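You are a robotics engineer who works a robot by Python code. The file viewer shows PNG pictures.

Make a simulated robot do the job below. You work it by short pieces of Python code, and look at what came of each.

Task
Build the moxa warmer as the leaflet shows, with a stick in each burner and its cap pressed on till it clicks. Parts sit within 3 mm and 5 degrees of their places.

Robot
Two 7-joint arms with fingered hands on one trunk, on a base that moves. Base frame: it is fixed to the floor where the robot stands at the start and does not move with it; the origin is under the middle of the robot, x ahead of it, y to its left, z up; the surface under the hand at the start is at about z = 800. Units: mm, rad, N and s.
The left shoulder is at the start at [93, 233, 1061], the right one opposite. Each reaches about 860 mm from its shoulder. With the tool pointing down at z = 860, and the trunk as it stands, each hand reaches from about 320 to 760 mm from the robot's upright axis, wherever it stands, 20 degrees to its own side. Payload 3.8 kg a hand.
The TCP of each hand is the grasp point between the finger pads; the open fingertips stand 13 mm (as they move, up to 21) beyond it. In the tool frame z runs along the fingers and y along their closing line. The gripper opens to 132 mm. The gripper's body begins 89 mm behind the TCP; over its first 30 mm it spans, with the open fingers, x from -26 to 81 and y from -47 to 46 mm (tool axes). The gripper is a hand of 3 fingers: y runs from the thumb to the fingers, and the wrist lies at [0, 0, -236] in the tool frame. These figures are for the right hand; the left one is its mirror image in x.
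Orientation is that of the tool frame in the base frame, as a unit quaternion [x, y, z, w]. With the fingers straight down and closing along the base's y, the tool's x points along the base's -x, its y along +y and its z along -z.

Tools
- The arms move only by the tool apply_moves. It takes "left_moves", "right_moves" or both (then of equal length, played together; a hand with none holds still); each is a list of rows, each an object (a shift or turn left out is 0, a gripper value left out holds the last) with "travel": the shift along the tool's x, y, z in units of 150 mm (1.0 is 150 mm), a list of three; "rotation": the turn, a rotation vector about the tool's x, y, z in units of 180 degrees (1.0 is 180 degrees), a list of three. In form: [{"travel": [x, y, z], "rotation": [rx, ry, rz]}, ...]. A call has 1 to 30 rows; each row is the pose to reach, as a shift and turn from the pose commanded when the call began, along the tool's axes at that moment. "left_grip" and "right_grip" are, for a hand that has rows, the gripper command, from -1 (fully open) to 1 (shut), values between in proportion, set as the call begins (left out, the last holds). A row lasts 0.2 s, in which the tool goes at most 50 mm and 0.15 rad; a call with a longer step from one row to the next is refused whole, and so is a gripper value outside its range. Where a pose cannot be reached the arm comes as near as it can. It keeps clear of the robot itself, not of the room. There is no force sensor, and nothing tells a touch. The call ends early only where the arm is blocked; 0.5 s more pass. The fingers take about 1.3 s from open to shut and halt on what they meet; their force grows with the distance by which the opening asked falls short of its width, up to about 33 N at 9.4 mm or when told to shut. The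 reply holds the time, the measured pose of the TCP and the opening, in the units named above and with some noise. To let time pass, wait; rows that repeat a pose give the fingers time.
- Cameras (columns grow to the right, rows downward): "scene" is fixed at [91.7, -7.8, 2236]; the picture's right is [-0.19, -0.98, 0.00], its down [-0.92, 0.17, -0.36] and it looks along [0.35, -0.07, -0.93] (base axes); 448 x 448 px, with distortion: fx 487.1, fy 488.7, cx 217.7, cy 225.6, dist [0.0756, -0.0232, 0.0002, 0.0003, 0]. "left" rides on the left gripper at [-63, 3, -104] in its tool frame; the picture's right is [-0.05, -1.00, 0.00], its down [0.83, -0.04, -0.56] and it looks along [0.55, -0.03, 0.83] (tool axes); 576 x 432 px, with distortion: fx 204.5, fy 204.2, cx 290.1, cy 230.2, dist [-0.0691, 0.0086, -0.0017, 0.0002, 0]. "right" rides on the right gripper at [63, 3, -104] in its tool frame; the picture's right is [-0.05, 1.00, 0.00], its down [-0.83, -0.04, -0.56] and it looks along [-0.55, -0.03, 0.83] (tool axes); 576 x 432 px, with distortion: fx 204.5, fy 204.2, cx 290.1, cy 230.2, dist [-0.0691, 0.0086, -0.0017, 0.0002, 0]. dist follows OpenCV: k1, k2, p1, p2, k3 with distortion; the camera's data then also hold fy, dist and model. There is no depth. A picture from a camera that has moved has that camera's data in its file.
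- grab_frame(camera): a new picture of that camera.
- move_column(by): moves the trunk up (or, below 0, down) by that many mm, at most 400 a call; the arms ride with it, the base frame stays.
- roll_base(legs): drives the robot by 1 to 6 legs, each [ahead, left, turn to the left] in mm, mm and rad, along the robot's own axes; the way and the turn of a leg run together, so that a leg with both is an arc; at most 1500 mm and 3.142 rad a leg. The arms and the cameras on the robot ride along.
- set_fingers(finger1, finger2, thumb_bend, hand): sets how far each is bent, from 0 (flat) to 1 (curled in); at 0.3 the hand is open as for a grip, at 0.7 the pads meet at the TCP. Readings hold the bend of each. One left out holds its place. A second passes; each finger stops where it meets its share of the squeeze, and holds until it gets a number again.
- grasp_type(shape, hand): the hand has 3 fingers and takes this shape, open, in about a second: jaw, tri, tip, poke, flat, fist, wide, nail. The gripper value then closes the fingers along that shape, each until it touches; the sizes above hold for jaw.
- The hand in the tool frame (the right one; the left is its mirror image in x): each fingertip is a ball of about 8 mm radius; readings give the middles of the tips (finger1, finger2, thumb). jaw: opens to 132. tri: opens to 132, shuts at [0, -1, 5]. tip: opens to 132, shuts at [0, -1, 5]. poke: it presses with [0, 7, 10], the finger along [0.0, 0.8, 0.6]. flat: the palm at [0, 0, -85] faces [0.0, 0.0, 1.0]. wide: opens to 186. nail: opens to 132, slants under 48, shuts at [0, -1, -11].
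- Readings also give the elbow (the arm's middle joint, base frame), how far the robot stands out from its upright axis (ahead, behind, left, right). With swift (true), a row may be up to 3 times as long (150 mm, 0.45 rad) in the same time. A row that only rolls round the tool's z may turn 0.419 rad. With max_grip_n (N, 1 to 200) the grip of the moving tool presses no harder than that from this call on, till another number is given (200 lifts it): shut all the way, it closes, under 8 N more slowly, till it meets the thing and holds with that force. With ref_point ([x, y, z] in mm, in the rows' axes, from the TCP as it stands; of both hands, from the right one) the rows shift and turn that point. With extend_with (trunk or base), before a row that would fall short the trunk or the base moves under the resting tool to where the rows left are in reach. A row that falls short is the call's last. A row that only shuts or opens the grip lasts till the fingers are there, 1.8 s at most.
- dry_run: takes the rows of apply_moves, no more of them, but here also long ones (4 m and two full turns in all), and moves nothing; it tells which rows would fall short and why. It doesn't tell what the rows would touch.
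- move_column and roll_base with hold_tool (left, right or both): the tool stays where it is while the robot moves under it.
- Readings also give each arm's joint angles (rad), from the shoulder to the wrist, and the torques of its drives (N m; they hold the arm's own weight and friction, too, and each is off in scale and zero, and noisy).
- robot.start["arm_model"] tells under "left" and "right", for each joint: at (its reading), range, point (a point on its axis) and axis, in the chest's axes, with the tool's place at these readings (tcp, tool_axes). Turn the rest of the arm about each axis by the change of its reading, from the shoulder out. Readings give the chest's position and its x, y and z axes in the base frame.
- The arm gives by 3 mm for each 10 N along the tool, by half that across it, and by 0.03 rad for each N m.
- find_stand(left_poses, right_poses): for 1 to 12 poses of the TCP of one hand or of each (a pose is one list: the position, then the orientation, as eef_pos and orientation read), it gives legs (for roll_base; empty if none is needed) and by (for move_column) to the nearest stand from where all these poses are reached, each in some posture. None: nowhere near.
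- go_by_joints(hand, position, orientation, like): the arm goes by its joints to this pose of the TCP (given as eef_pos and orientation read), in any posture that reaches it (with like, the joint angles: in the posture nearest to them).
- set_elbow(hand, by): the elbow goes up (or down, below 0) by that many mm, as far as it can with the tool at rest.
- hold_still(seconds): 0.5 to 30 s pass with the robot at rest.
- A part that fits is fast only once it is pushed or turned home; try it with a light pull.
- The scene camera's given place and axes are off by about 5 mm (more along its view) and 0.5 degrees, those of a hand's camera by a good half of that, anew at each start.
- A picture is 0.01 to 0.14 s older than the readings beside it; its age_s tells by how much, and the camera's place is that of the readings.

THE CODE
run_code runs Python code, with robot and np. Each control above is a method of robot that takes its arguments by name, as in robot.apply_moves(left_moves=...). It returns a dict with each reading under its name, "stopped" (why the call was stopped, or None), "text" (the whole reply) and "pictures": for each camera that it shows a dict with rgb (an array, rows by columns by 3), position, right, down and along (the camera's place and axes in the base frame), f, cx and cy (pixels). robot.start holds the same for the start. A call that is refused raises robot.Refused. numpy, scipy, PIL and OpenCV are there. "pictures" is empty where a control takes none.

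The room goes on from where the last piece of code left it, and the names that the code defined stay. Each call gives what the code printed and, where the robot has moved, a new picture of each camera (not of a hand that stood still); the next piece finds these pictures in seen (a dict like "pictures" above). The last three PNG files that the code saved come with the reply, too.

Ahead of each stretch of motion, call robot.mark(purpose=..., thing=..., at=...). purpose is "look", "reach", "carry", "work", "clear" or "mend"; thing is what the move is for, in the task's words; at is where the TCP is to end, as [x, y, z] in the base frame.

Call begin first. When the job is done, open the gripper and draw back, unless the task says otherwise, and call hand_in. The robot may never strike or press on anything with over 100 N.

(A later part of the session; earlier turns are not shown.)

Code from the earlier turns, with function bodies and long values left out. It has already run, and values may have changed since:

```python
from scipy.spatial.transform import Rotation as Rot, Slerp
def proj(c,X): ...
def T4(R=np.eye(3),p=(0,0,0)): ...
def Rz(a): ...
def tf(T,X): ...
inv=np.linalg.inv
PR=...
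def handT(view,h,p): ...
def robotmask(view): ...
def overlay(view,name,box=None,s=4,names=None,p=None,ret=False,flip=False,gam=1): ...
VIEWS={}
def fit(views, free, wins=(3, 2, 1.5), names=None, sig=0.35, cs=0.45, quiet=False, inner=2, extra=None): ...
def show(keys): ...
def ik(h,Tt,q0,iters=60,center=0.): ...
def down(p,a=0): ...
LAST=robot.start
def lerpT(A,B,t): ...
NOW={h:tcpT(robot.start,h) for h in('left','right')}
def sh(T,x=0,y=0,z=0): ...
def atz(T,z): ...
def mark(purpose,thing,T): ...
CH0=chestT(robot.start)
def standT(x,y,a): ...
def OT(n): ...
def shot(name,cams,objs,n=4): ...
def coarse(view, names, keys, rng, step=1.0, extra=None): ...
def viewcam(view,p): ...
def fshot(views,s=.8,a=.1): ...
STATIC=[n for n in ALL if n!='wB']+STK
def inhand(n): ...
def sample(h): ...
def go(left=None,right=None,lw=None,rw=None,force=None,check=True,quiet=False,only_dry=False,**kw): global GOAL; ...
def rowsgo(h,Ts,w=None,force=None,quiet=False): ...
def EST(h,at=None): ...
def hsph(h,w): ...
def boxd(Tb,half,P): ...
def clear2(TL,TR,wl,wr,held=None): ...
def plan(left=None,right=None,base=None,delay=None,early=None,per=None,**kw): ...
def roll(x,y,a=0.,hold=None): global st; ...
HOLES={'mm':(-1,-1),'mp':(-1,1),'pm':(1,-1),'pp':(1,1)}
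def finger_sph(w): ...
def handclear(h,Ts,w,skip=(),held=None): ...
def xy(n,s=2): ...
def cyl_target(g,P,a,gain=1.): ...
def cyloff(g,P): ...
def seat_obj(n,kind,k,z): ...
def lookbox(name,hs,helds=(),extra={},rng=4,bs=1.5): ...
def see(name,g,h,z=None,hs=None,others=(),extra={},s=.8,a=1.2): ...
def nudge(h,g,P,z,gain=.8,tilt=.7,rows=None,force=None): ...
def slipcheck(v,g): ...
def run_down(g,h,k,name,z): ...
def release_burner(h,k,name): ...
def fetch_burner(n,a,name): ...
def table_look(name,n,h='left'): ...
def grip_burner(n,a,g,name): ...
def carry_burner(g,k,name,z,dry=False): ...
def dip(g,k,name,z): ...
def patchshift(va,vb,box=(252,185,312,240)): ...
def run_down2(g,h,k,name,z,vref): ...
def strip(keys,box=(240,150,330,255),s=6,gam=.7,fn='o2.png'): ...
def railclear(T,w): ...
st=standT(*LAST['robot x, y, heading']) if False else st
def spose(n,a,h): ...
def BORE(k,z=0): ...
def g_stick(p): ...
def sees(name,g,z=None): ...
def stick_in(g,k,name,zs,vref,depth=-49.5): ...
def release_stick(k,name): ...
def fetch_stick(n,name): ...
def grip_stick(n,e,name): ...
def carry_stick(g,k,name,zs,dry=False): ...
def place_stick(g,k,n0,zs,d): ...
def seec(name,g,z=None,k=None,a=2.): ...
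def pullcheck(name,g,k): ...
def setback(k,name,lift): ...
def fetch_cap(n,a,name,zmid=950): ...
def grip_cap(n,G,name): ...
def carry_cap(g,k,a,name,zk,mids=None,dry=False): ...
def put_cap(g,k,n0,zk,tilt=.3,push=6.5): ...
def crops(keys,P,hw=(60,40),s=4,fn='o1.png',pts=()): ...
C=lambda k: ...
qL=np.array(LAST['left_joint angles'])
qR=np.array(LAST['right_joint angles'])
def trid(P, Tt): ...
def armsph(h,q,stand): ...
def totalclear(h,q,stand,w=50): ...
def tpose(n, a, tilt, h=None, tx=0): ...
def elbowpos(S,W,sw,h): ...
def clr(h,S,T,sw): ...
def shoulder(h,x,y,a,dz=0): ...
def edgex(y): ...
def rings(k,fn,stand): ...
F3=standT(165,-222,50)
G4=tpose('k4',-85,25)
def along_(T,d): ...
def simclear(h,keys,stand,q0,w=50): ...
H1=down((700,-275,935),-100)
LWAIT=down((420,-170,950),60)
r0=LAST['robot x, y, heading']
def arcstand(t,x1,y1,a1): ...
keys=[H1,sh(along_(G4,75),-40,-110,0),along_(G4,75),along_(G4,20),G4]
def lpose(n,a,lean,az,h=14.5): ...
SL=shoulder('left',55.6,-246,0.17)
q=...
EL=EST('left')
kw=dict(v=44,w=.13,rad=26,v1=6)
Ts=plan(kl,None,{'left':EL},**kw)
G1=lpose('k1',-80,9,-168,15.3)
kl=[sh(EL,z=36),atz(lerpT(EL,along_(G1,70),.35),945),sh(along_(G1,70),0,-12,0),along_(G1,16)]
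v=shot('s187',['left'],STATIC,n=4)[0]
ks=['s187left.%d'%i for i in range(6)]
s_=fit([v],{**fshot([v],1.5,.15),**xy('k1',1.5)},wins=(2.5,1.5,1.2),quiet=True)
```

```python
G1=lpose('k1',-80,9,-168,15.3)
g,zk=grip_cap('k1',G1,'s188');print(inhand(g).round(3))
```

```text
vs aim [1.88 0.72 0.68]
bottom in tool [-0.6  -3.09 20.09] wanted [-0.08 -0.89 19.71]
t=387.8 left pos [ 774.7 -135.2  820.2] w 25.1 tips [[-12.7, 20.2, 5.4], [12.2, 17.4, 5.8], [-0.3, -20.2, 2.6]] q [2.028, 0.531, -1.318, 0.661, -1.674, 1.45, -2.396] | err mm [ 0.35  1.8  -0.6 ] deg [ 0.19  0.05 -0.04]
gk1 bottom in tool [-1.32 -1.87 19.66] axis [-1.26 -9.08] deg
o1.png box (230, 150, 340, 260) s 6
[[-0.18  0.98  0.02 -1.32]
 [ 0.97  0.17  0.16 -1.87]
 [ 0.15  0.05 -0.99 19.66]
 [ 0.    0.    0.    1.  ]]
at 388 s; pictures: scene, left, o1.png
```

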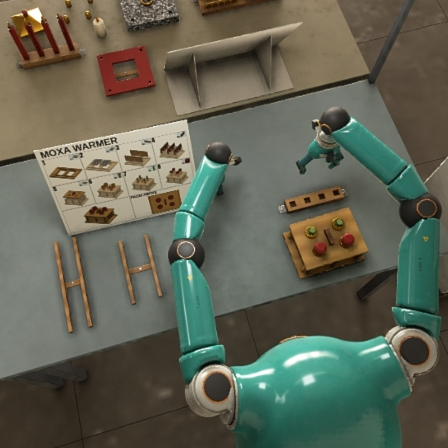

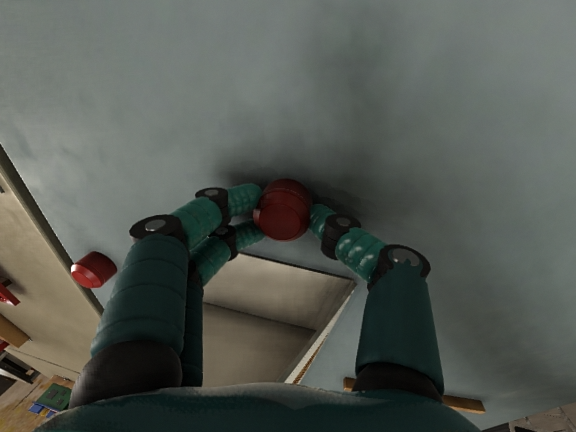

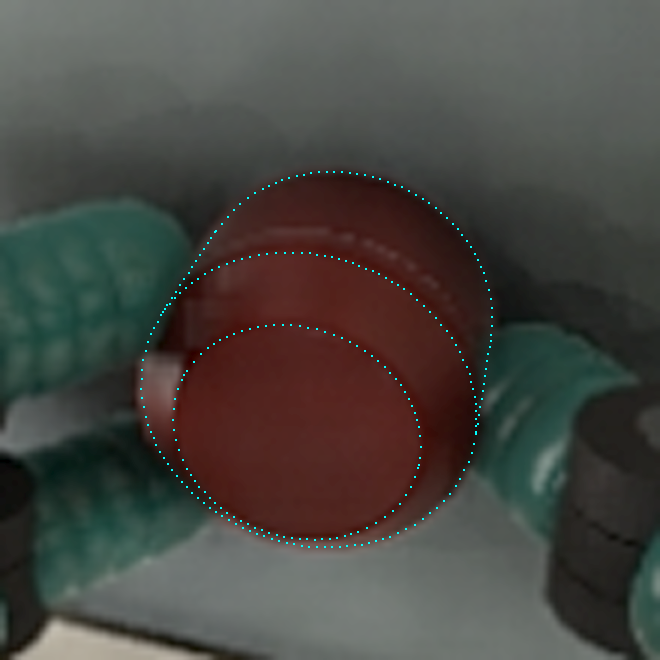

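```python
import io,contextlib
def capclear(h,T,w,k):
    S=np.r_[finger_sph(w),hsph(h,w)[15:]];Q=tf(T,S[:,:3]);d=(boxd(OT('LID')@T4(p=(0,0,8.75)),np.array([5.15,24.5,8.75]),Q)-S[:,3]).min()
    for o in HOLES:
        if o==k: continue
        for rr,top in [(17.9,0),(16.7,26) if 'C'+o in STATIC else (9,14.5)]:
            c=BORE(o,top);d=min(d,(np.hypot(np.maximum(np.linalg.norm(Q[:,:2]-c[:2],axis=1)-rr,0),np.maximum(Q[:,2]-c[2],0))-S[:,3]).min())
    return d
print({a:int(capclear('left',cyl_target(g,BORE('pm',-1),a),42,'pm')) for a in range(-70,61,10)})
EL=EST('left');AL=cyl_target(g,BORE('pm',20),-40)
mids=[sh(along_(EL,50),0,-8,0),atz(lerpT(EL,AL,.5),AL[2,3]+14)]
carry_cap(g,'pm',-40,'s189',zk,mids=mids,dry=True)
simclear('left',[EL]+mids+[AL],st,LAST['left_joint angles'],28)
kw=dict(v=44,w=.13,rad=22,v0=6,acc=9,v1=5);Ts=plan(mids+[sh(AL,z=18),AL],None,{'left':EL},**kw);clear2(Ts['left'],[NOW['right']]*len(Ts['left']),28,70)
```

```text
{-70: -4, -60: 0, -50: 5, -40: 10, -30: 7, -20: 4, -10: 3, 0: 2, 10: 2, 20: 6, 30: 10, 40: 9, 50: 5, 60: 1}
left clearance {'LID': 26, 'Bpm': 20, 'Spm': 9, 'Cpp': 18}
hand-hand, hand-plate: [(52, 0), (66, 0), (75, 0), (76, 0)]
14 every row is in reach
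left fingertips at the last pose, as now bent (base frame): [[547.0, -374.0, 933.0], [527.0, -361.0, 933.0], [511.0, -398.0, 927.0]]
left [ 767. -147.  870.] err 0.0 marg 0.47 arm 86 hand 32 [ 2.11  0.57 -1.3   0.73 -1.65  1.53 -2.35] elbow [ 472.   -6. 1082.]
left [ 649. -260.  949.] err 0.0 marg 0.26 arm 129 hand 49 [ 2.26  0.53 -1.28  1.14 -1.56  1.75 -1.53] elbow [ 464.  -30. 1132.]
left [ 524. -382.  935.] err 0.0 marg 0.21 arm 292 hand 209 [ 2.34  0.25 -1.27  1.2  -1.47  1.79 -0.82] elbow [ 445. -123. 1134.]
hand-hand, hand-plate: [(153, 0), (147, 0), (136, 0), (113, 0), (89, 0), (67, 0), (46, 0), (33, 0), (31, 0), (38, 0), (52, 0), (66, 0), (75, 0), (76, 0)]
at 388 s; pictures: scene
```

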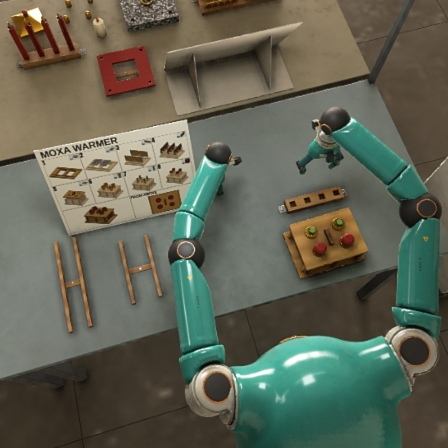

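```python
mids=[sh(along_(EL,50),0,-8,0),sh(atz(lerpT(EL,AL,.55),AL[2,3]+14),-35,18,0)]
Ts=plan(mids+[sh(AL,z=18),AL],None,{'left':EL},**kw);clear2(Ts['left'],[NOW['right']]*len(Ts['left']),28,70)
g,v,d=carry_cap(g,'pm',-40,'s189',None,mids=mids);zk=PR[g+'.z']
overlay(v,'o1.png',box=(230,140,340,255),s=6,gam=.7);overlay(VIEWS['s189r'],'o2.png',box=(195,290,275,380),s=8,gam=.8)
```

```text
hand-hand, hand-plate: [(153, 0), (147, 0), (136, 0), (115, 0), (94, 0), (81, 0), (69, 0), (66, 0), (59, 0), (55, 0), (60, 0), (68, 0), (75, 0), (76, 0)]
left clearance {'LID': 26, 'Bpm': 20, 'Spm': 9, 'Cpp': 18}
hand-hand, hand-plate: [(60, 0), (68, 0), (75, 0), (76, 0)]
rows 14
t=391.1 left pos [ 523.1 -383.5  935.1] w 25.4 tips [[-11.6, 21.0, 4.5], [12.2, 17.4, 5.8], [0.0, -20.5, 2.8]] q [2.37, 0.257, -1.337, 1.194, -1.414, 1.745, -0.827] | err mm [-0.4  -1.18  0.23] deg [0.12 0.03 0.12]
left vs aim [-0.61  0.42  0.56] fit {'lLID': 0.14, 'l89g': 0.35, 'rLID': 0.23, 'r89g': 0.27} base [np.float64(501.18), np.float64(-428.6), np.float64(96.27)]
s189g bottom in tool [-2.19 -1.81 18.49] axis [-1.07 -9.17] deg
s189g bottom vs goal [ 0.17 -0.18 21.72] tilt deg [ 0.06 -0.04]
o1.png box (230, 140, 340, 255) s 6
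o2.png box (195, 290, 275, 380) s 8
at 391 s; pictures: scene, left, o1.png, o2.png
```

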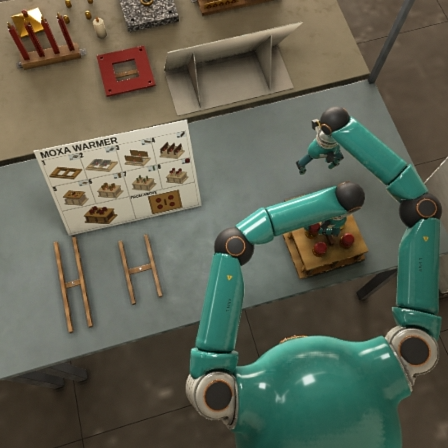

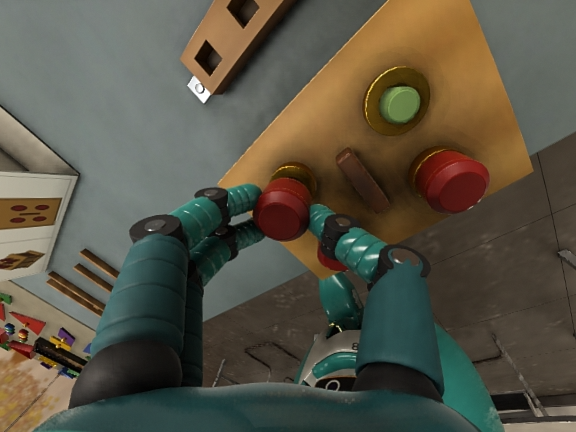

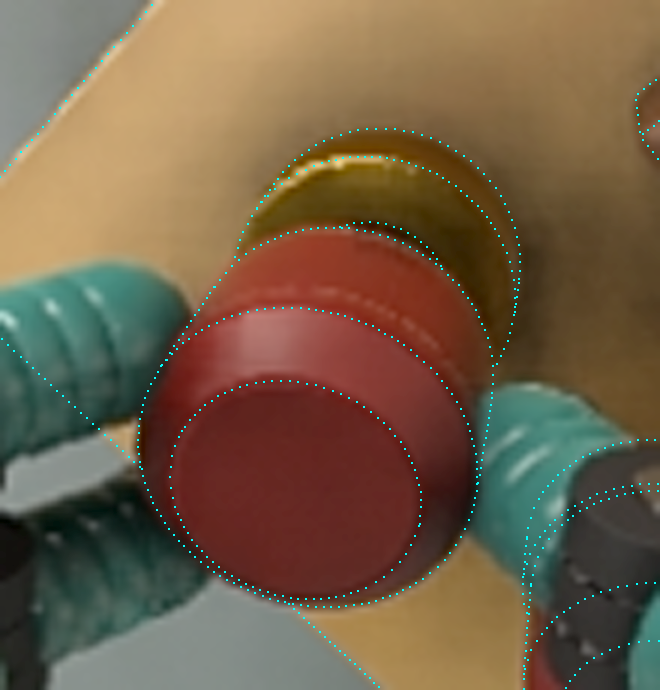

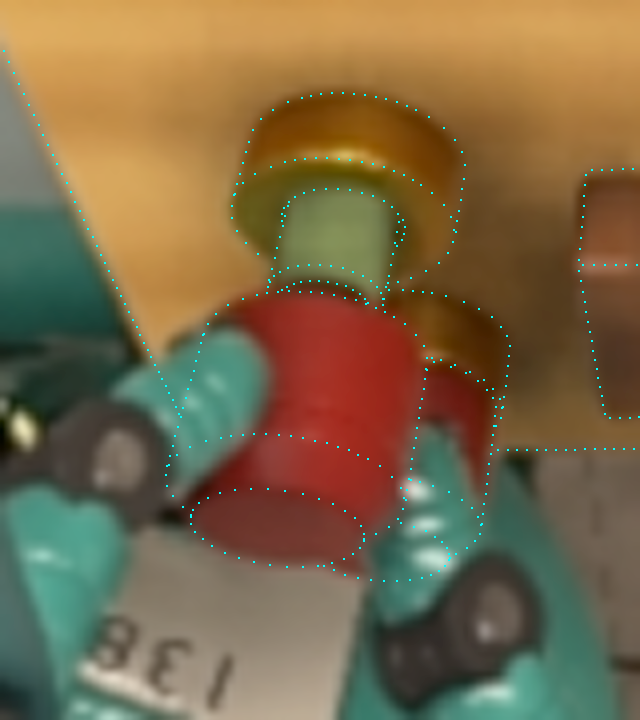

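```python
g,ok=put_cap(g,'pm',190,zk);print(ok)
if ok: strip(['s191l','s192l'],box=(240,160,330,250),s=6,fn='o1.png');strip(['s191r','s192r'],box=(205,295,270,360),s=10,fn='o2.png')
```

```text
left vs aim [ 0.73  0.5  -0.45] fit {'lLID': 0.17, 'l90g': 0.36, 'rLID': 0.2, 'r90g': 0.21} base [np.float64(501.18), np.float64(-428.62), np.float64(96.3)]
s190g bottom in tool [-2.16 -2.04 18.47] axis [ -1.05 -10.01] deg
s190g bottom vs goal [ 0.8  -0.09  4.33] tilt deg [0.67 0.65]
left vs aim [-0.58 -0.14  5.4 ] fit {'lLID': 0.17, 'l91g': 0.36, 'rLID': 0.23, 'r91g': 0.37} base [np.float64(501.21), np.float64(-428.54), np.float64(96.29)]
s191g bottom in tool [-2.29 -1.4  17.68] axis [-1.58 -9.1 ] deg
s191g bottom vs goal [ 0.06 -0.2  -0.15] tilt deg [-0.54  0.44]
coarse {'Bpm.z': np.float64(2.8)} score 9.7 median 9.1
left burner lifted 5.8
coarse {'Bpm.z': np.float64(-3.0)} score 11.0 median 9.4
right burner lifted 0.0
cap over the seated collar 3.4 vs aim [ 0.1  0.6 -1.3]
True
at 394 s; pictures: scene, left, o1.png, o2.png
```

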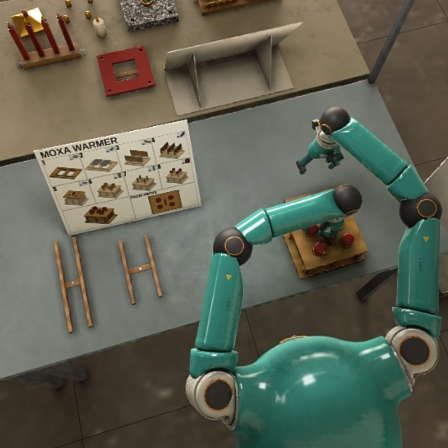

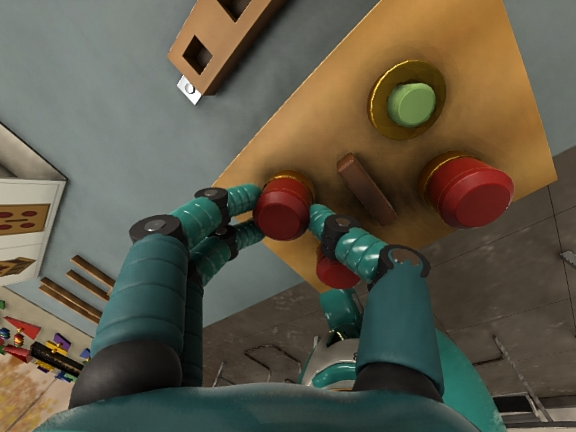

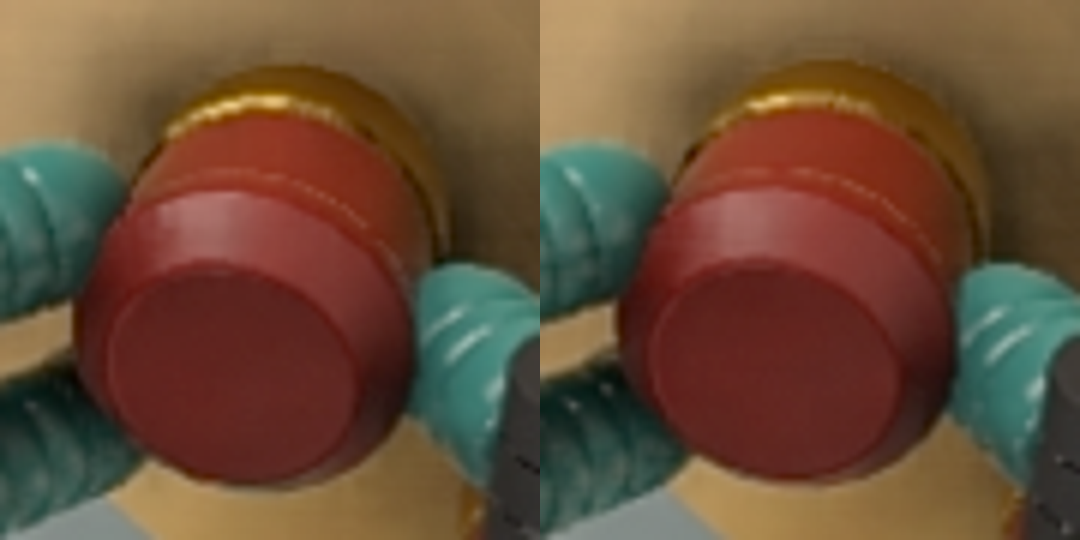

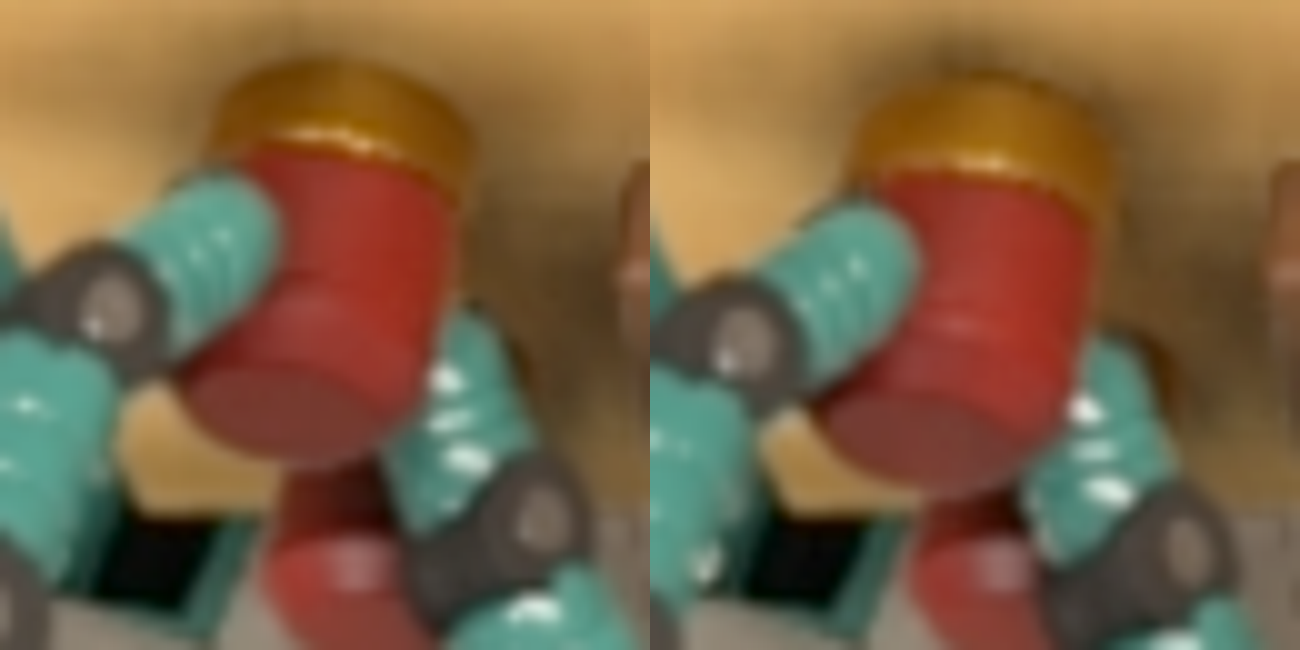

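```python
vs=setback('pm','s193',3.9)
overlay(vs[0],'o1.png',box=(220,140,350,255),s=5,gam=.7);overlay(vs[1],'o2.png',box=(195,290,335,390),s=7,gam=.8)
```

```text
t=396.2 left pos [ 523.9 -382.8  913.6] w 42.0 tips [[-11.8, 28.7, 6.0], [12.6, 28.8, 4.6], [-0.4, -29.8, 3.7]] q [2.335, 0.255, -1.356, 1.218, -1.436, 1.712, -0.815]
left vs aim [ 0.57  0.02 -0.57] vs reading [-0.23  1.28 -0.39]
right vs aim [-0.72  0.33  0.12] vs reading [-0.32  0.53  0.42]
base.x=501.46(0.09) base.y=-428.51(0.12) base.a=96.24(0.04) Cpm.x=-0.11(0.24) Cpm.y=0.05(0.20) Cpm.z=57.43(0.46) Bpm.x=43.38(0.20) Bpm.y=-28.61(0.18) Bpm.z=-44.98(0.41)
{'lr1': 0.19, 'lr2': 0.12, 'lrack': 0.15, 'lLID': 0.2, 'lBmm': 0.25, 'lBmp': 0.39, 'lBpm': 0.32, 'lSmm': 0.54, 'lCmp': 0.3, 'lCpp': 0.31, 'lCpm': 0.44, 'rbase': 0.22, 'rrack': 0.22, 'rLID': 0.23, 'rBmm': 0.32, 'rSmm': 0.27, 'rCmp': 0.29, 'rCpm': 0.36}
o1.png box (220, 140, 350, 255) s 5
o2.png box (195, 290, 335, 390) s 7
at 396 s; pictures: scene, left, o1.png, o2.png
```

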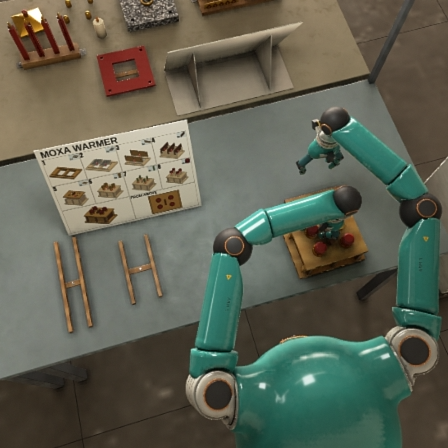

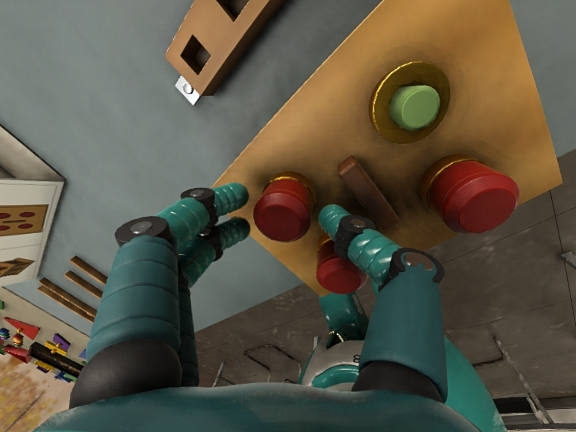

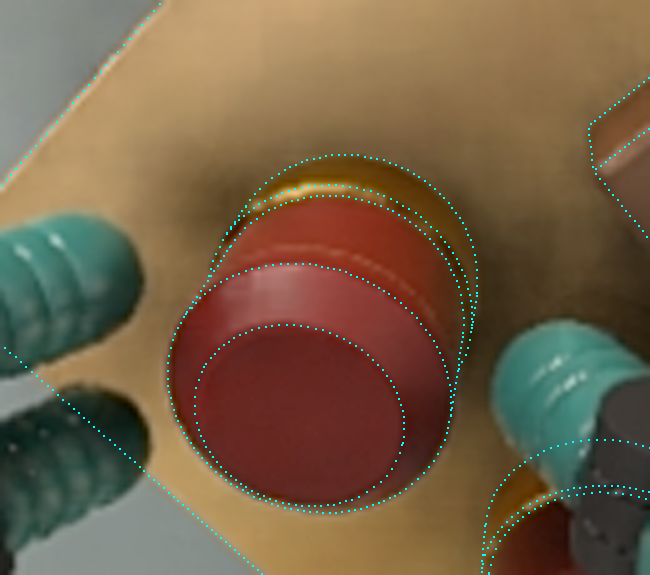

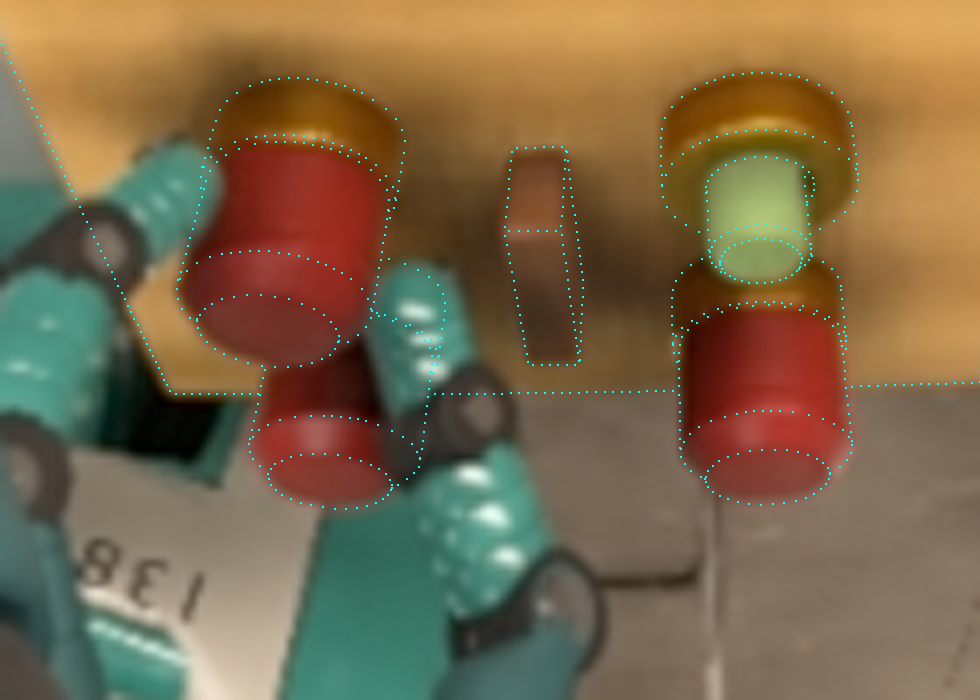

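```python
STATIC.append('k4') if 'k4' not in STATIC else None
G4=tpose('k4',-85,25,14.6);M4=inv(G4)@OT('k4')
print('tips',tf(G4,np.array([[12,21,5],[-12,21,5],[0,-20,3.6]]))[:,2]-801,'open',tf(G4,np.array([[12,31,5.5],[-12,31,5.5],[0,-32,3.8]]))[:,2]-801)
def place4(a,z=0,M=None):
    M=M4 if M is None else M;ref=G4@M;return T4(Rz(a+85)[:3,:3]@ref[:3,:3],BORE('mm',z))@inv(M)
print({a:int(capclear('right',place4(a,-1),42,'mm')) for a in range(-150,31,10)})
qR=np.array(LAST['right_joint angles']);qL=np.array(LAST['left_joint angles'])
for F in((110,-246,0),(110,-240,10),(80,-240,10),(60,-240,20),(55,-246,0)):
    for a in(-45,-40,-135):
        q,e,m=ik('right',inv(standT(*F)@CH0)@place4(a),qR,50,center=.05);print(F,a,'err %.1f marg %.2f'%(e,m),q.round(2))
```

```text
tips [19.31  9.17 15.51] open [18.86  8.72 15.33]
{-150: 3, -140: 5, -130: 7, -120: 1, -110: -2, -100: -4, -90: -5, -80: -2, -70: 1, -60: 6, -50: 10, -40: 14, -30: 11, -20: 8, -10: 6, 0: 7, 10: 7, 20: 3, 30: 0}
(110, -246, 0) -45 err 0.0 marg 0.39 [ 1.81  1.48 -1.08  1.88  2.18 -1.61  0.09]
(110, -246, 0) -40 err 0.0 marg 0.36 [ 1.83  1.46 -1.1   1.86  2.17 -1.65  0.02]
(110, -246, 0) -135 err 0.0 marg 0.09 [ 1.9   1.84 -1.17  2.43  1.75 -1.08  1.87]
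(110, -240, 10) -45 err 0.0 marg 0.48 [ 1.74  1.83 -1.12  2.02  2.26 -1.52  0.02]
(110, -240, 10) -40 err 0.0 marg 0.44 [ 1.74  1.8  -1.11  2.    2.25 -1.57 -0.05]
(110, -240, 10) -135 err 4.8 marg 0.00 [ 1.57  2.25 -0.98  2.51  1.92 -0.89  1.71]
(80, -240, 10) -45 err 0.0 marg 0.44 [ 1.74  1.75 -1.11  1.9   2.24 -1.57 -0.01]
(80, -240, 10) -40 err 0.0 marg 0.39 [ 1.75  1.72 -1.11  1.88  2.23 -1.61 -0.07]
(80, -240, 10) -135 err 0.0 marg 0.08 [ 1.88  2.12 -1.26  2.43  1.83 -1.02  1.74]
(60, -240, 20) -45 err 0.0 marg 0.49 [ 1.74  2.03 -1.25  1.94  2.3  -1.51 -0.12]
(60, -240, 20) -40 err 0.0 marg 0.45 [ 1.73  2.   -1.23  1.92  2.29 -1.55 -0.18]
(60, -240, 20) -135 err 0.0 marg 0.06 [ 1.95  2.41 -1.4   2.45  1.88 -1.01  1.62]
(55, -246, 0) -45 err 0.0 marg 0.32 [ 1.87  1.35 -1.13  1.64  2.13 -1.68  0.  ]
(55, -246, 0) -40 err 0.0 marg 0.29 [ 1.89  1.33 -1.16  1.62  2.13 -1.72 -0.08]
(55, -246, 0) -135 err 0.0 marg 0.28 [ 1.89  1.71 -1.19  2.23  1.74 -1.11  1.8 ]
at 396 s; pictures: none, as the robot has not moved
```

```python
F4=standT(165,-222,10);P4=place4(-40)
q,e,m=ik('right',inv(F4@CH0)@P4,qR,50,center=.05);print(e,m,q.round(2))
SR_=np.r_[finger_sph(27),hsph('right',27)[15:]];occ=np.c_[tf(P4,SR_[:,:3]),SR_[:,3]]
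arm,_,_=armsph('right',q,F4)
for k in('pm','pp','mp'): occ=np.r_[occ,[[*BORE(k,z),17.5] for z in(-6,4,12,16)]]
occ=np.r_[occ,[[*tf(OT('LID'),[0,y,z]),6.5] for y in np.linspace(-21,21,8) for z in(4,12)]]
cl=viewcam(VIEWS['s193l'],PR);TLv=handT(VIEWS['s193l'],'left',PR)
mk=robotmask(VIEWS['s193l'])
def vis(TL):
    cam=tf(TL,tf(inv(TLv),cl['position']));az=np.arctan2(*(cam-BORE('mm'))[[1,0]])
    P=np.array([BORE('mm',z)+17.9*np.array([np.cos(az+t),np.sin(az+t),0]) for t in np.linspace(-1.2,1.2,13) for z in(0,4)])
    uv=proj(cl,tf(TLv@inv(TL),P));n=0
    for p,u in zip(P,uv):
        if not(5<u[0]<570 and 5<u[1]<375) or mk[int(u[1]),int(u[0])]: continue
        d=cam-p;L=np.linalg.norm(d);d/=L;t=np.clip((occ[:,:3]-p)@d,0,L)
        if (np.linalg.norm(occ[:,:3]-p-t[:,None]*d,axis=1)>occ[:,3]).all(): n+=1
    return n,np.linalg.norm(cam-BORE('mm')),np.degrees(np.arctan2((cam-BORE('mm'))[2],np.hypot(*(cam-BORE('mm'))[:2]))),uv.mean(0)
res=[]
for x in range(380,620,30):
    for y in range(-290,-90,30):
        for a in range(30,125,15):
            for z in(950,990):
                TL=down((x,y,z),a);W=tf(TL,[0,0,-236]);S=shoulder('left',165,-222,10)
                if np.linalg.norm(W-S)<300: continue
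                n,D,el,uv=vis(TL)
                if n>=12: res.append((n*np.cos(np.radians(el))/D*100,x,y,z,a,n,D,el,*uv))
res.sort(reverse=True)
for r_ in res[:25]: print([round(float(x),1) for x in r_])
```

```text
2.0067677895441054e-13 0.32085920430323744 [ 1.75  1.99 -1.16  2.19  2.31 -1.5  -0.08]
[7.6, 470.0, -290.0, 950.0, 30.0, 25.0, 261.4, 37.8, 464.9, 221.8]
[7.5, 500.0, -290.0, 950.0, 105.0, 26.0, 289.5, 33.6, 270.8, 309.0]
[7.3, 530.0, -290.0, 950.0, 120.0, 25.0, 282.4, 34.6, 214.6, 295.0]
[7.2, 470.0, -260.0, 950.0, 30.0, 25.0, 285.7, 34.1, 480.0, 235.5]
[7.2, 530.0, -290.0, 950.0, 105.0, 25.0, 285.9, 34.1, 248.9, 304.6]
[7.2, 530.0, -290.0, 950.0, 90.0, 25.0, 286.8, 34.0, 283.3, 308.0]
[7.2, 440.0, -260.0, 950.0, 30.0, 25.0, 288.4, 33.7, 506.5, 215.2]
[7.1, 500.0, -260.0, 950.0, 120.0, 26.0, 312.2, 30.9, 227.0, 315.1]
[7.1, 380.0, -290.0, 950.0, 45.0, 25.0, 293.1, 33.1, 516.9, 210.6]
[7.1, 410.0, -230.0, 950.0, 30.0, 26.0, 318.7, 30.2, 547.7, 208.4]
[7.0, 440.0, -260.0, 950.0, 45.0, 25.0, 300.5, 32.2, 466.8, 258.4]
[7.0, 410.0, -290.0, 950.0, 120.0, 26.0, 320.2, 30.0, 292.9, 325.2]
[7.0, 470.0, -260.0, 950.0, 105.0, 26.0, 320.6, 30.0, 285.4, 325.4]
[7.0, 410.0, -290.0, 950.0, 45.0, 24.0, 283.2, 34.4, 487.0, 227.2]
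[7.0, 380.0, -290.0, 950.0, 60.0, 25.0, 305.5, 31.6, 475.7, 256.3]
[6.9, 440.0, -290.0, 950.0, 120.0, 25.0, 306.8, 31.5, 275.1, 318.5]
[6.9, 500.0, -290.0, 950.0, 30.0, 23.0, 261.9, 37.7, 440.4, 241.8]
[6.9, 410.0, -260.0, 950.0, 45.0, 25.0, 307.0, 31.4, 493.4, 244.5]
[6.9, 530.0, -260.0, 950.0, 120.0, 25.0, 307.3, 31.4, 206.5, 307.5]
[6.9, 500.0, -290.0, 950.0, 120.0, 24.0, 287.7, 33.8, 236.0, 303.4]
[6.9, 440.0, -290.0, 950.0, 30.0, 23.0, 264.4, 37.3, 491.9, 199.7]
[6.9, 500.0, -290.0, 950.0, 90.0, 24.0, 288.8, 33.7, 305.6, 308.7]
[6.9, 470.0, -230.0, 950.0, 30.0, 25.0, 311.0, 31.0, 493.4, 247.8]
[6.9, 530.0, -260.0, 950.0, 105.0, 25.0, 311.1, 31.0, 244.6, 317.6]
[6.9, 530.0, -260.0, 950.0, 90.0, 25.0, 312.1, 30.9, 282.6, 321.3]
at 396 s; pictures: none, as the robot has not moved
```

```python
for p,a in(((500,-200,950),30),((500,-200,950),20),((505,-230,950),20),((505,-230,950),25),((505,-230,945),15)): print(p,a,vis(down(p,a)))
LW4=down((505,-225,948),22);LWAIT=st@inv(F4)@LW4;print(LWAIT[:3,3])
EL=EST('left');ER=EST('right');H1=down((700,-275,935),-100)
kl=[sh(EL,z=38),atz(lerpT(EL,LWAIT,.4),958),LWAIT];kr=[H1]
kw=dict(v=40,w=.13,rad=20,v0=8,acc=10,v1=6,delay={'right':2})
Ts=plan(kl,kr,{'left':EL,'right':ER},**kw);handclear('left',Ts['left'][2:],42);handclear('right',Ts['right'],70);clear2(Ts['left'],Ts['right'],42,70)
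simclear('left',[EL]+kl,st,qL,42);go(left=kl,right=kr,only_dry=True,**kw)
r0=LAST['robot x, y, heading']
ql,_,_=ik('left',inv(st@CH0)@LWAIT,qL,40)
for t in np.linspace(0,1,6):
    S_=arcstand(t,165,-222,50);Lr=S_@inv(st)@LWAIT;print(Lr[:3,3].round(0),[int(x) for x in totalclear('left',ql,S_,42)[:2]],end=' ');clear2([Lr],[H1],42,48)
```

```text
(500, -200, 950) 30 (23, np.float64(337.3887435544048), np.float64(28.342208194251562), array([482.06, 274.48]))
(500, -200, 950) 20 (23, np.float64(329.0828956564697), np.float64(29.12514257029022), array([514.41, 246.21]))
(505, -230, 950) 20 (23, np.float64(303.7564418054217), np.float64(31.823218244008416), array([494.28, 240.99]))
(505, -230, 950) 25 (23, np.float64(307.8179004093927), np.float64(31.35524683568048), array([480.15, 254.95]))
(505, -230, 945) 15 (23, np.float64(296.9176803743684), np.float64(31.507187715875123), array([512.56, 228.09]))
[ 390.1  -306.99  948.  ]
left clearance {'Cpp': 16, 'Cpm': 14}
right clearance {}
hand-hand, hand-plate: [(80, 0), (77, 0), (78, 0), (83, 0), (91, 0), (99, 0), (108, 0), (118, 0), (129, 0), (140, 0), (150, 0), (158, 0), (165, 0), (170, 0), (174, 0)]
left [ 523. -382.  951.] err 0.0 marg 0.24 arm 345 hand 335 [ 2.41  0.26 -1.33  1.18 -1.39  1.77 -0.83] elbow [ 439. -123. 1154.]
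left [ 470. -352.  958.] err 0.0 marg 0.24 arm 345 hand 344 [ 2.39  0.41 -1.28  1.5  -1.3   1.74 -0.28] elbow [ 450.  -76. 1162.]
left [ 390. -307.  948.] err 0.0 marg 0.30 arm 339 hand 356 [ 2.35  0.6  -1.23  1.94 -1.22  1.6   0.53] elbow [ 455.  -16. 1166.]
15 every row is in reach
left fingertips at the last pose, as now bent (base frame): [[396.0, -276.0, 942.0], [373.0, -282.0, 943.0], [397.0, -337.0, 944.0]]
right fingertips at the last pose, as now bent (base frame): [[744.0, -271.0, 929.0], [740.0, -294.0, 929.0], [657.0, -267.0, 930.0]]
[ 390. -307.  948.] [337, 384] hand-hand, hand-plate: [(174, 0)]
[ 418. -251.  948.] [355, 338] hand-hand, hand-plate: [(155, 0)]
[ 437. -191.  948.] [381, 305] hand-hand, hand-plate: [(172, 0)]
[ 445. -129.  948.] [373, 281] hand-hand, hand-plate: [(183, 0)]
[441. -67. 948.] [372, 273] hand-hand, hand-plate: [(223, 0)]
[427.  -6. 948.] [381, 280] hand-hand, hand-plate: [(279, 0)]
at 396 s; pictures: scene
```

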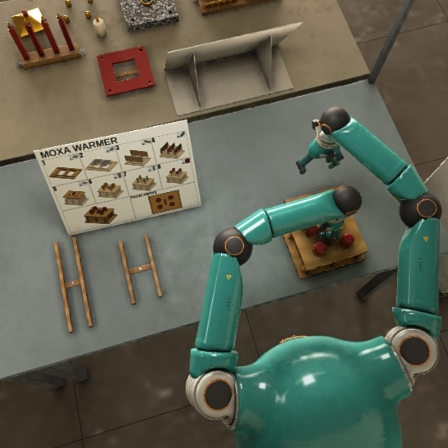

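```python
mark('reach','cap',G4)
r=go(left=kl,right=kr,rw=47,**kw)
vs=lookbox('s194',['right','left'],bs=.5);sample('right');sample('left');print(LAST['stands out'])
```

```text
rows 15
t=399.7 left pos [ 388.9 -306.4  948.6] w 42.0 tips [[-11.8, 28.7, 6.0], [12.6, 28.8, 4.6], [-0.4, -29.8, 3.7]] q [2.367, 0.609, -1.264, 1.948, -1.21, 1.562, 0.504] | err mm [-1.2   0.59  0.6 ] deg [-0.11 -0.01 -0.24]
t=399.7 right pos [ 699.6 -273.5  933.1] w 47.4 tips [[11.8, 31.8, 4.8], [-11.7, 32.2, 5.0], [-0.8, -31.8, 4.2]] q [2.243, 0.501, -1.356, 0.75, 1.716, -1.707, 0.929] | err mm [-0.4  1.5 -1.9] deg [-0.24  0.1  -0.14]
right vs aim [ 0.85  0.91 -0.85] vs reading [ 1.25 -0.59  1.05]
left vs aim [-1.94  0.64  0.11] vs reading [-0.75  0.05 -0.49]
base.x=501.41(0.16) base.y=-428.54(0.26) base.a=96.24(0.09)
{'rbase': 0.16, 'rrack': 0.16, 'rLID': 0.21, 'rBmm': 0.31, 'lbase': 0.2, 'lX3': 0.23, 'lLID': 0.22, 'lBmm': 0.36, 'lBmp': 0.17, 'lBpm': 0.36, 'lBpp': 0.37, 'lCmp': 0.46, 'lCpp': 0.4, 'lCpm': 0.36}
[713.0, 280.0, 308.0, 300.0]
at 400 s; pictures: scene, right, left
```

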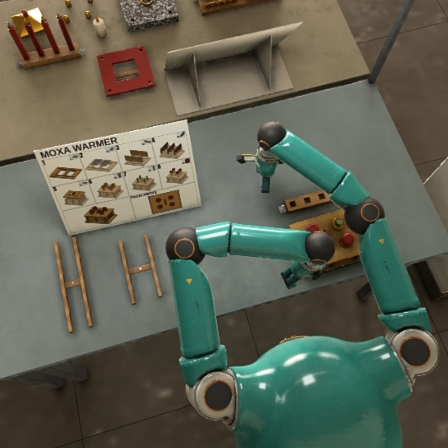

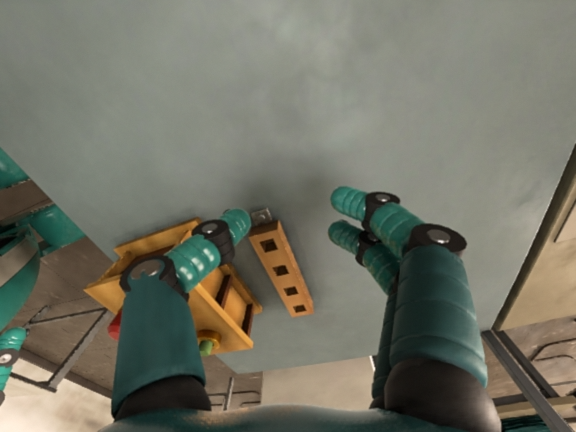

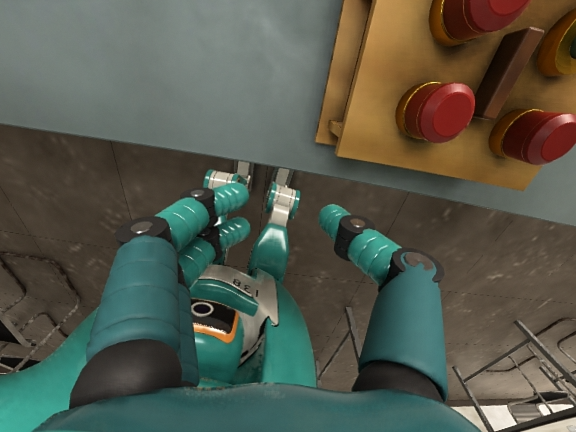

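```python
mark('reach','cap',G4)
r=roll(165,-222,50,hold='right');print(r['stopped'],r['text'][:400]);print(LAST['right_elbow'],LAST['trunk travel left (down, up)'])
```

```text
robot at [162.3, -226.2, 0.875] stands out [468.0, 280.0, 308.0, 610.0] chest [191.2, -190.3, 1052.7]
t=407.3 left pos [423.9  -9.2 948.2] w 42.0 tips [[-11.8, 28.7, 6.0], [12.6, 28.8, 4.6], [-0.4, -29.8, 3.7]] q [2.368, 0.609, -1.26, 1.946, -1.208, 1.564, 0.504]
t=407.3 right pos [ 697.4 -277.5  933. ] w 47.4 tips [[11.8, 31.8, 4.8], [-11.7, 32.2, 5.0], [-0.8, -31.8, 4.2]] q [2.03, 2.328, -1.365, 2.265, 1.944, -1.6, 1.461]
None time: 407.3
left_eef_pos: [423.9, -9.2, 948.2]
left_orientation: [-0.512, 0.859, -0.001, -0.002]
left_grip_width: 42.0
left_shape: jaw
left_bend: [0.57, 0.57, 0.57]
left_fingertips: [[-11.8, 28.7, 6.0], [12.6, 28.8, 4.6], [-0.4, -29.8, 3.7]]
left_joint angles: [2.368, 0.609, -1.26, 1.946, -1.208, 1.564, 0.504]
left_joint torques: [19.68, 2.42, 5.42, -2.01, 0.08, 0.05, -0.08]
left_elbow: [240.7, 22
[585.3, -553.8, 1148.4] [-354.0, 128.0]
at 407 s; pictures: scene, right, left
```

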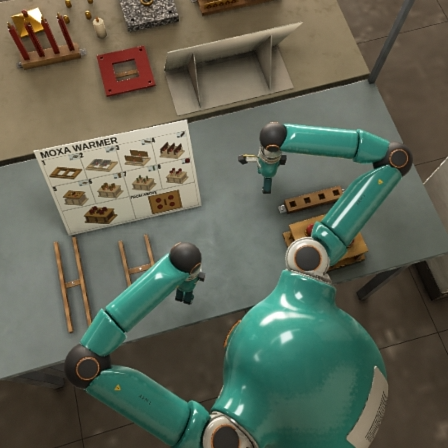

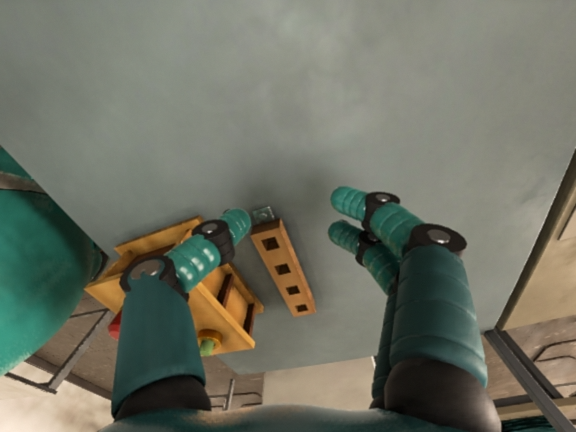

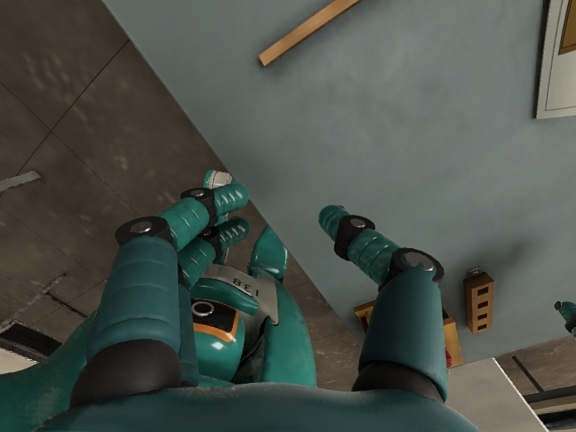

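```python
vs=lookbox('s195',['right'],bs=.5);sample('right')
G4=tpose('k4',-85,25,14.9);ER=EST('right');qR=np.array(LAST['right_joint angles'])
kr=[sh(along_(G4,80),-45,-110,0),sh(along_(G4,70),0,-8,0),along_(G4,22)]
kw=dict(v=38,w=.10,rad=35,v0=8,acc=9,v1=5)
simclear('right',[ER]+kr+[G4],st,qR,47)
Ts=plan(None,kr,{'right':ER},**kw);handclear('right',Ts['right'],47);go(right=kr+[G4],only_dry=True,**kw)
print(np.linalg.norm(tf(G4,[0,0,-236])-tf(st,[93,-233,1061])))
```

```text
right vs aim [0.42 0.2  1.07] vs reading [0.42 0.2  1.07]
base.x=501.49(0.15) base.y=-428.66(0.28) base.a=96.28(0.10)
{'rbase': 0.18, 'rrack': 0.16, 'rLID': 0.23, 'rBmm': 0.25}
right [ 915. -151.  893.] err 0.0 marg 0.27 arm 140 hand 59 [ 2.    1.84 -1.66  1.32  2.23 -1.2   0.58] elbow [ 689. -434. 1132.]
right [960. -44. 884.] err 0.0 marg 0.59 arm 77 hand 62 [ 1.99  1.45 -1.65  0.85  2.27 -1.26  0.53] elbow [ 722. -312. 1110.]
right [958. -16. 840.] err 0.0 marg 0.56 arm 49 hand 47 [ 1.92  1.35 -1.64  0.79  2.3  -1.18  0.52] elbow [ 724. -287. 1088.]
right [957.  -7. 820.] err 0.0 marg 0.55 arm 43 hand 38 [ 1.88  1.31 -1.64  0.77  2.31 -1.15  0.51] elbow [ 725. -278. 1078.]
right clearance {'k4': 10}
15 every row is in reach
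right fingertips at the last pose, as now bent (base frame): [[987.0, 9.0, 820.0], [989.0, -12.0, 809.0], [924.0, -8.0, 815.0]]
599.6361341277328
at 407 s; pictures: scene
```

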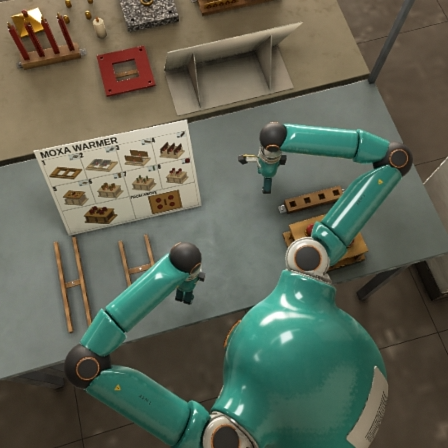

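```python
go(right=kr,**kw)
v=shot('s196',['right'],STATIC,n=4)[0];ks=['s196right.%d'%i for i in range(6)]
for q_ in ks: PR[q_]=0.
coarse(v,['k4'],['k4.x','k4.y'],6,.4)
s_=fit([v],{**fshot([v],1.,.15),**xy('k4',3)},wins=(2.5,1.5,1.2),names=['k4'],quiet=True);show(xy('k4'));print({k[1]:(x[0],round(x[1],2)) for k,x in s_.items()})
NOW['right']=handT(v,'right',PR);print('vs aim',NOW['right'][:3,3]-EST('right')[:3,3],'vs reading',NOW['right'][:3,3]-LAST['right_eef_pos']);sample('right')
G4=tpose('k4',-85,25,14.9)
print('bottom in tool',tf(inv(NOW['right']),OT('k4')[:3,3]),tf(inv(G4),OT('k4')[:3,3]),LAST['right_elbow'],totalclear('right',LAST['right_joint angles'],st,47));overlay(v,'o1.png',box=(200,130,400,310),s=4,gam=.8)
```

```text
rows 14
t=410.5 right pos [956.  -14.7 838.7] w 47.4 tips [[11.8, 31.8, 4.8], [-11.7, 32.2, 5.0], [-0.8, -31.8, 4.2]] q [1.866, 1.342, -1.553, 0.792, 2.244, -1.194, 0.536] | err mm [-2.26  1.47 -1.31] deg [-0.07 -0.19 -0.06]
coarse {'k4.x': np.float64(-0.8), 'k4.y': np.float64(-0.4)} score 22.9 median 9.5
k4.x=958.12(0.95) k4.y=-4.95(0.95)
{'k4': (79, 0.23)}
vs aim [-2.14  1.12 -0.5 ] vs reading [ 0.12 -0.35  0.81]
bottom in tool [-7.3   2.77 39.08] [-6.3  1.5 18.1] [722.5, -289.8, 1085.2] (np.float64(46.430032192632495), np.float64(42.93320672614849), array([ 725.22, -286.17, 1079.49]))
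o1.png box (200, 130, 400, 310) s 4
at 411 s; pictures: scene, right, o1.png
```

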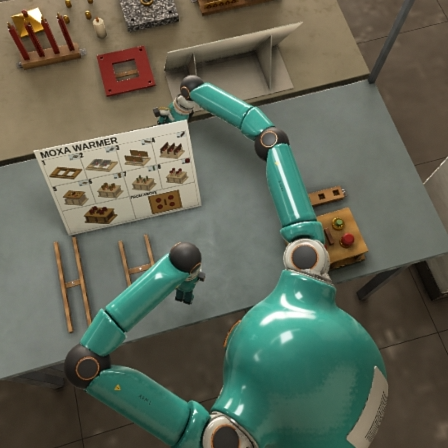

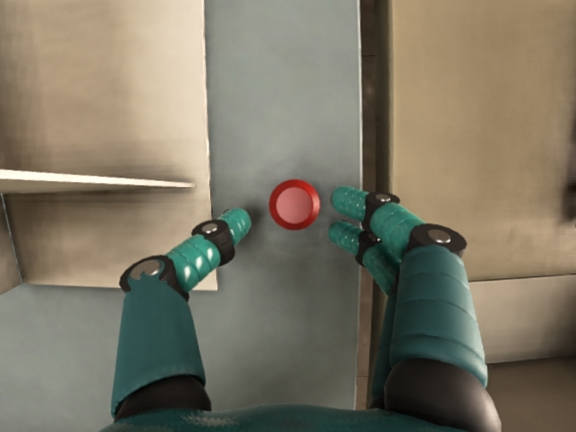

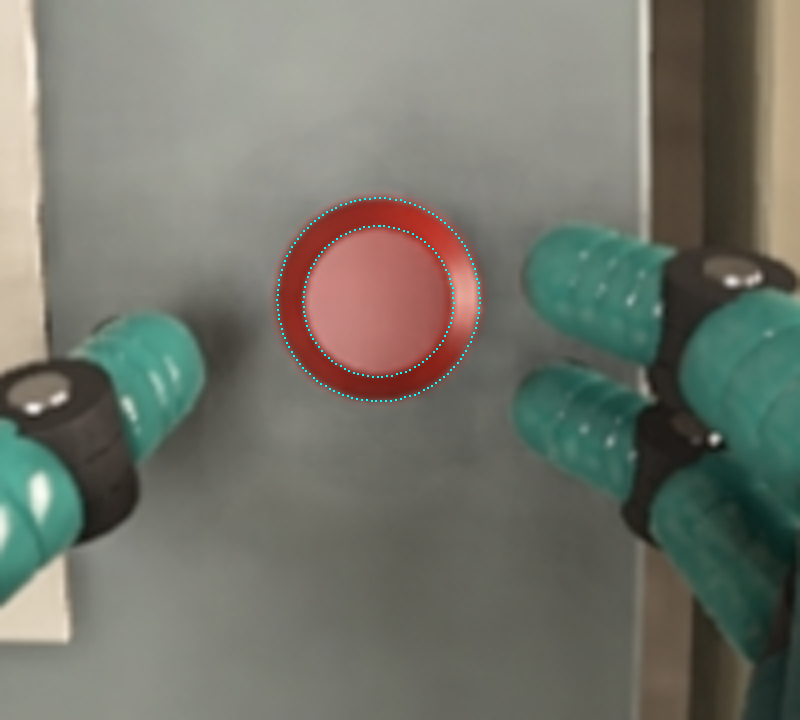

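```python
ER=EST('right');rowsgo('right',[lerpT(ER,G4,f) for f in(.4,.72,.92,1)],quiet=True)
v=shot('s197',['right'],STATIC,n=4)[0];ks=['s197right.%d'%i for i in range(6)]
for q_ in ks: PR[q_]=0.
coarse(v,['k4'],ks[:2],4,.4);fit([v],fshot([v],1.2,.1),wins=(2.5,1.5,1.2),names=['k4'],quiet=True)
NOW['right']=handT(v,'right',PR);print('vs aim',NOW['right'][:3,3]-EST('right')[:3,3],'vs reading',NOW['right'][:3,3]-LAST['right_eef_pos']);sample('right')
e=tf(inv(NOW['right']),OT('k4')[:3,3]);print('bottom in tool',e,tf(inv(G4),OT('k4')[:3,3]),'off (world)',NOW['right'][:3,3]-G4[:3,3]);print('tips over table',tf(NOW['right'],np.array(LAST['right_fingertips']))[:,2]-801)
overlay(v,'o1.png',box=(200,130,400,310),s=4,gam=.8)
```

```text
coarse {'s197right.0': np.float64(-0.0), 's197right.1': np.float64(0.4)} score 21.8 median 8.4
vs aim [ 1.22 -1.77 -0.09] vs reading [ 0.18 -0.61  0.52]
bottom in tool [-4.53  0.33 18.86] [-6.3  1.5 18.1] off (world) [ 1.28 -1.8  -0.06]
tips over table [19.72  9.63 14.78]
o1.png box (200, 130, 400, 310) s 4
at 412 s; pictures: scene, right, o1.png
```

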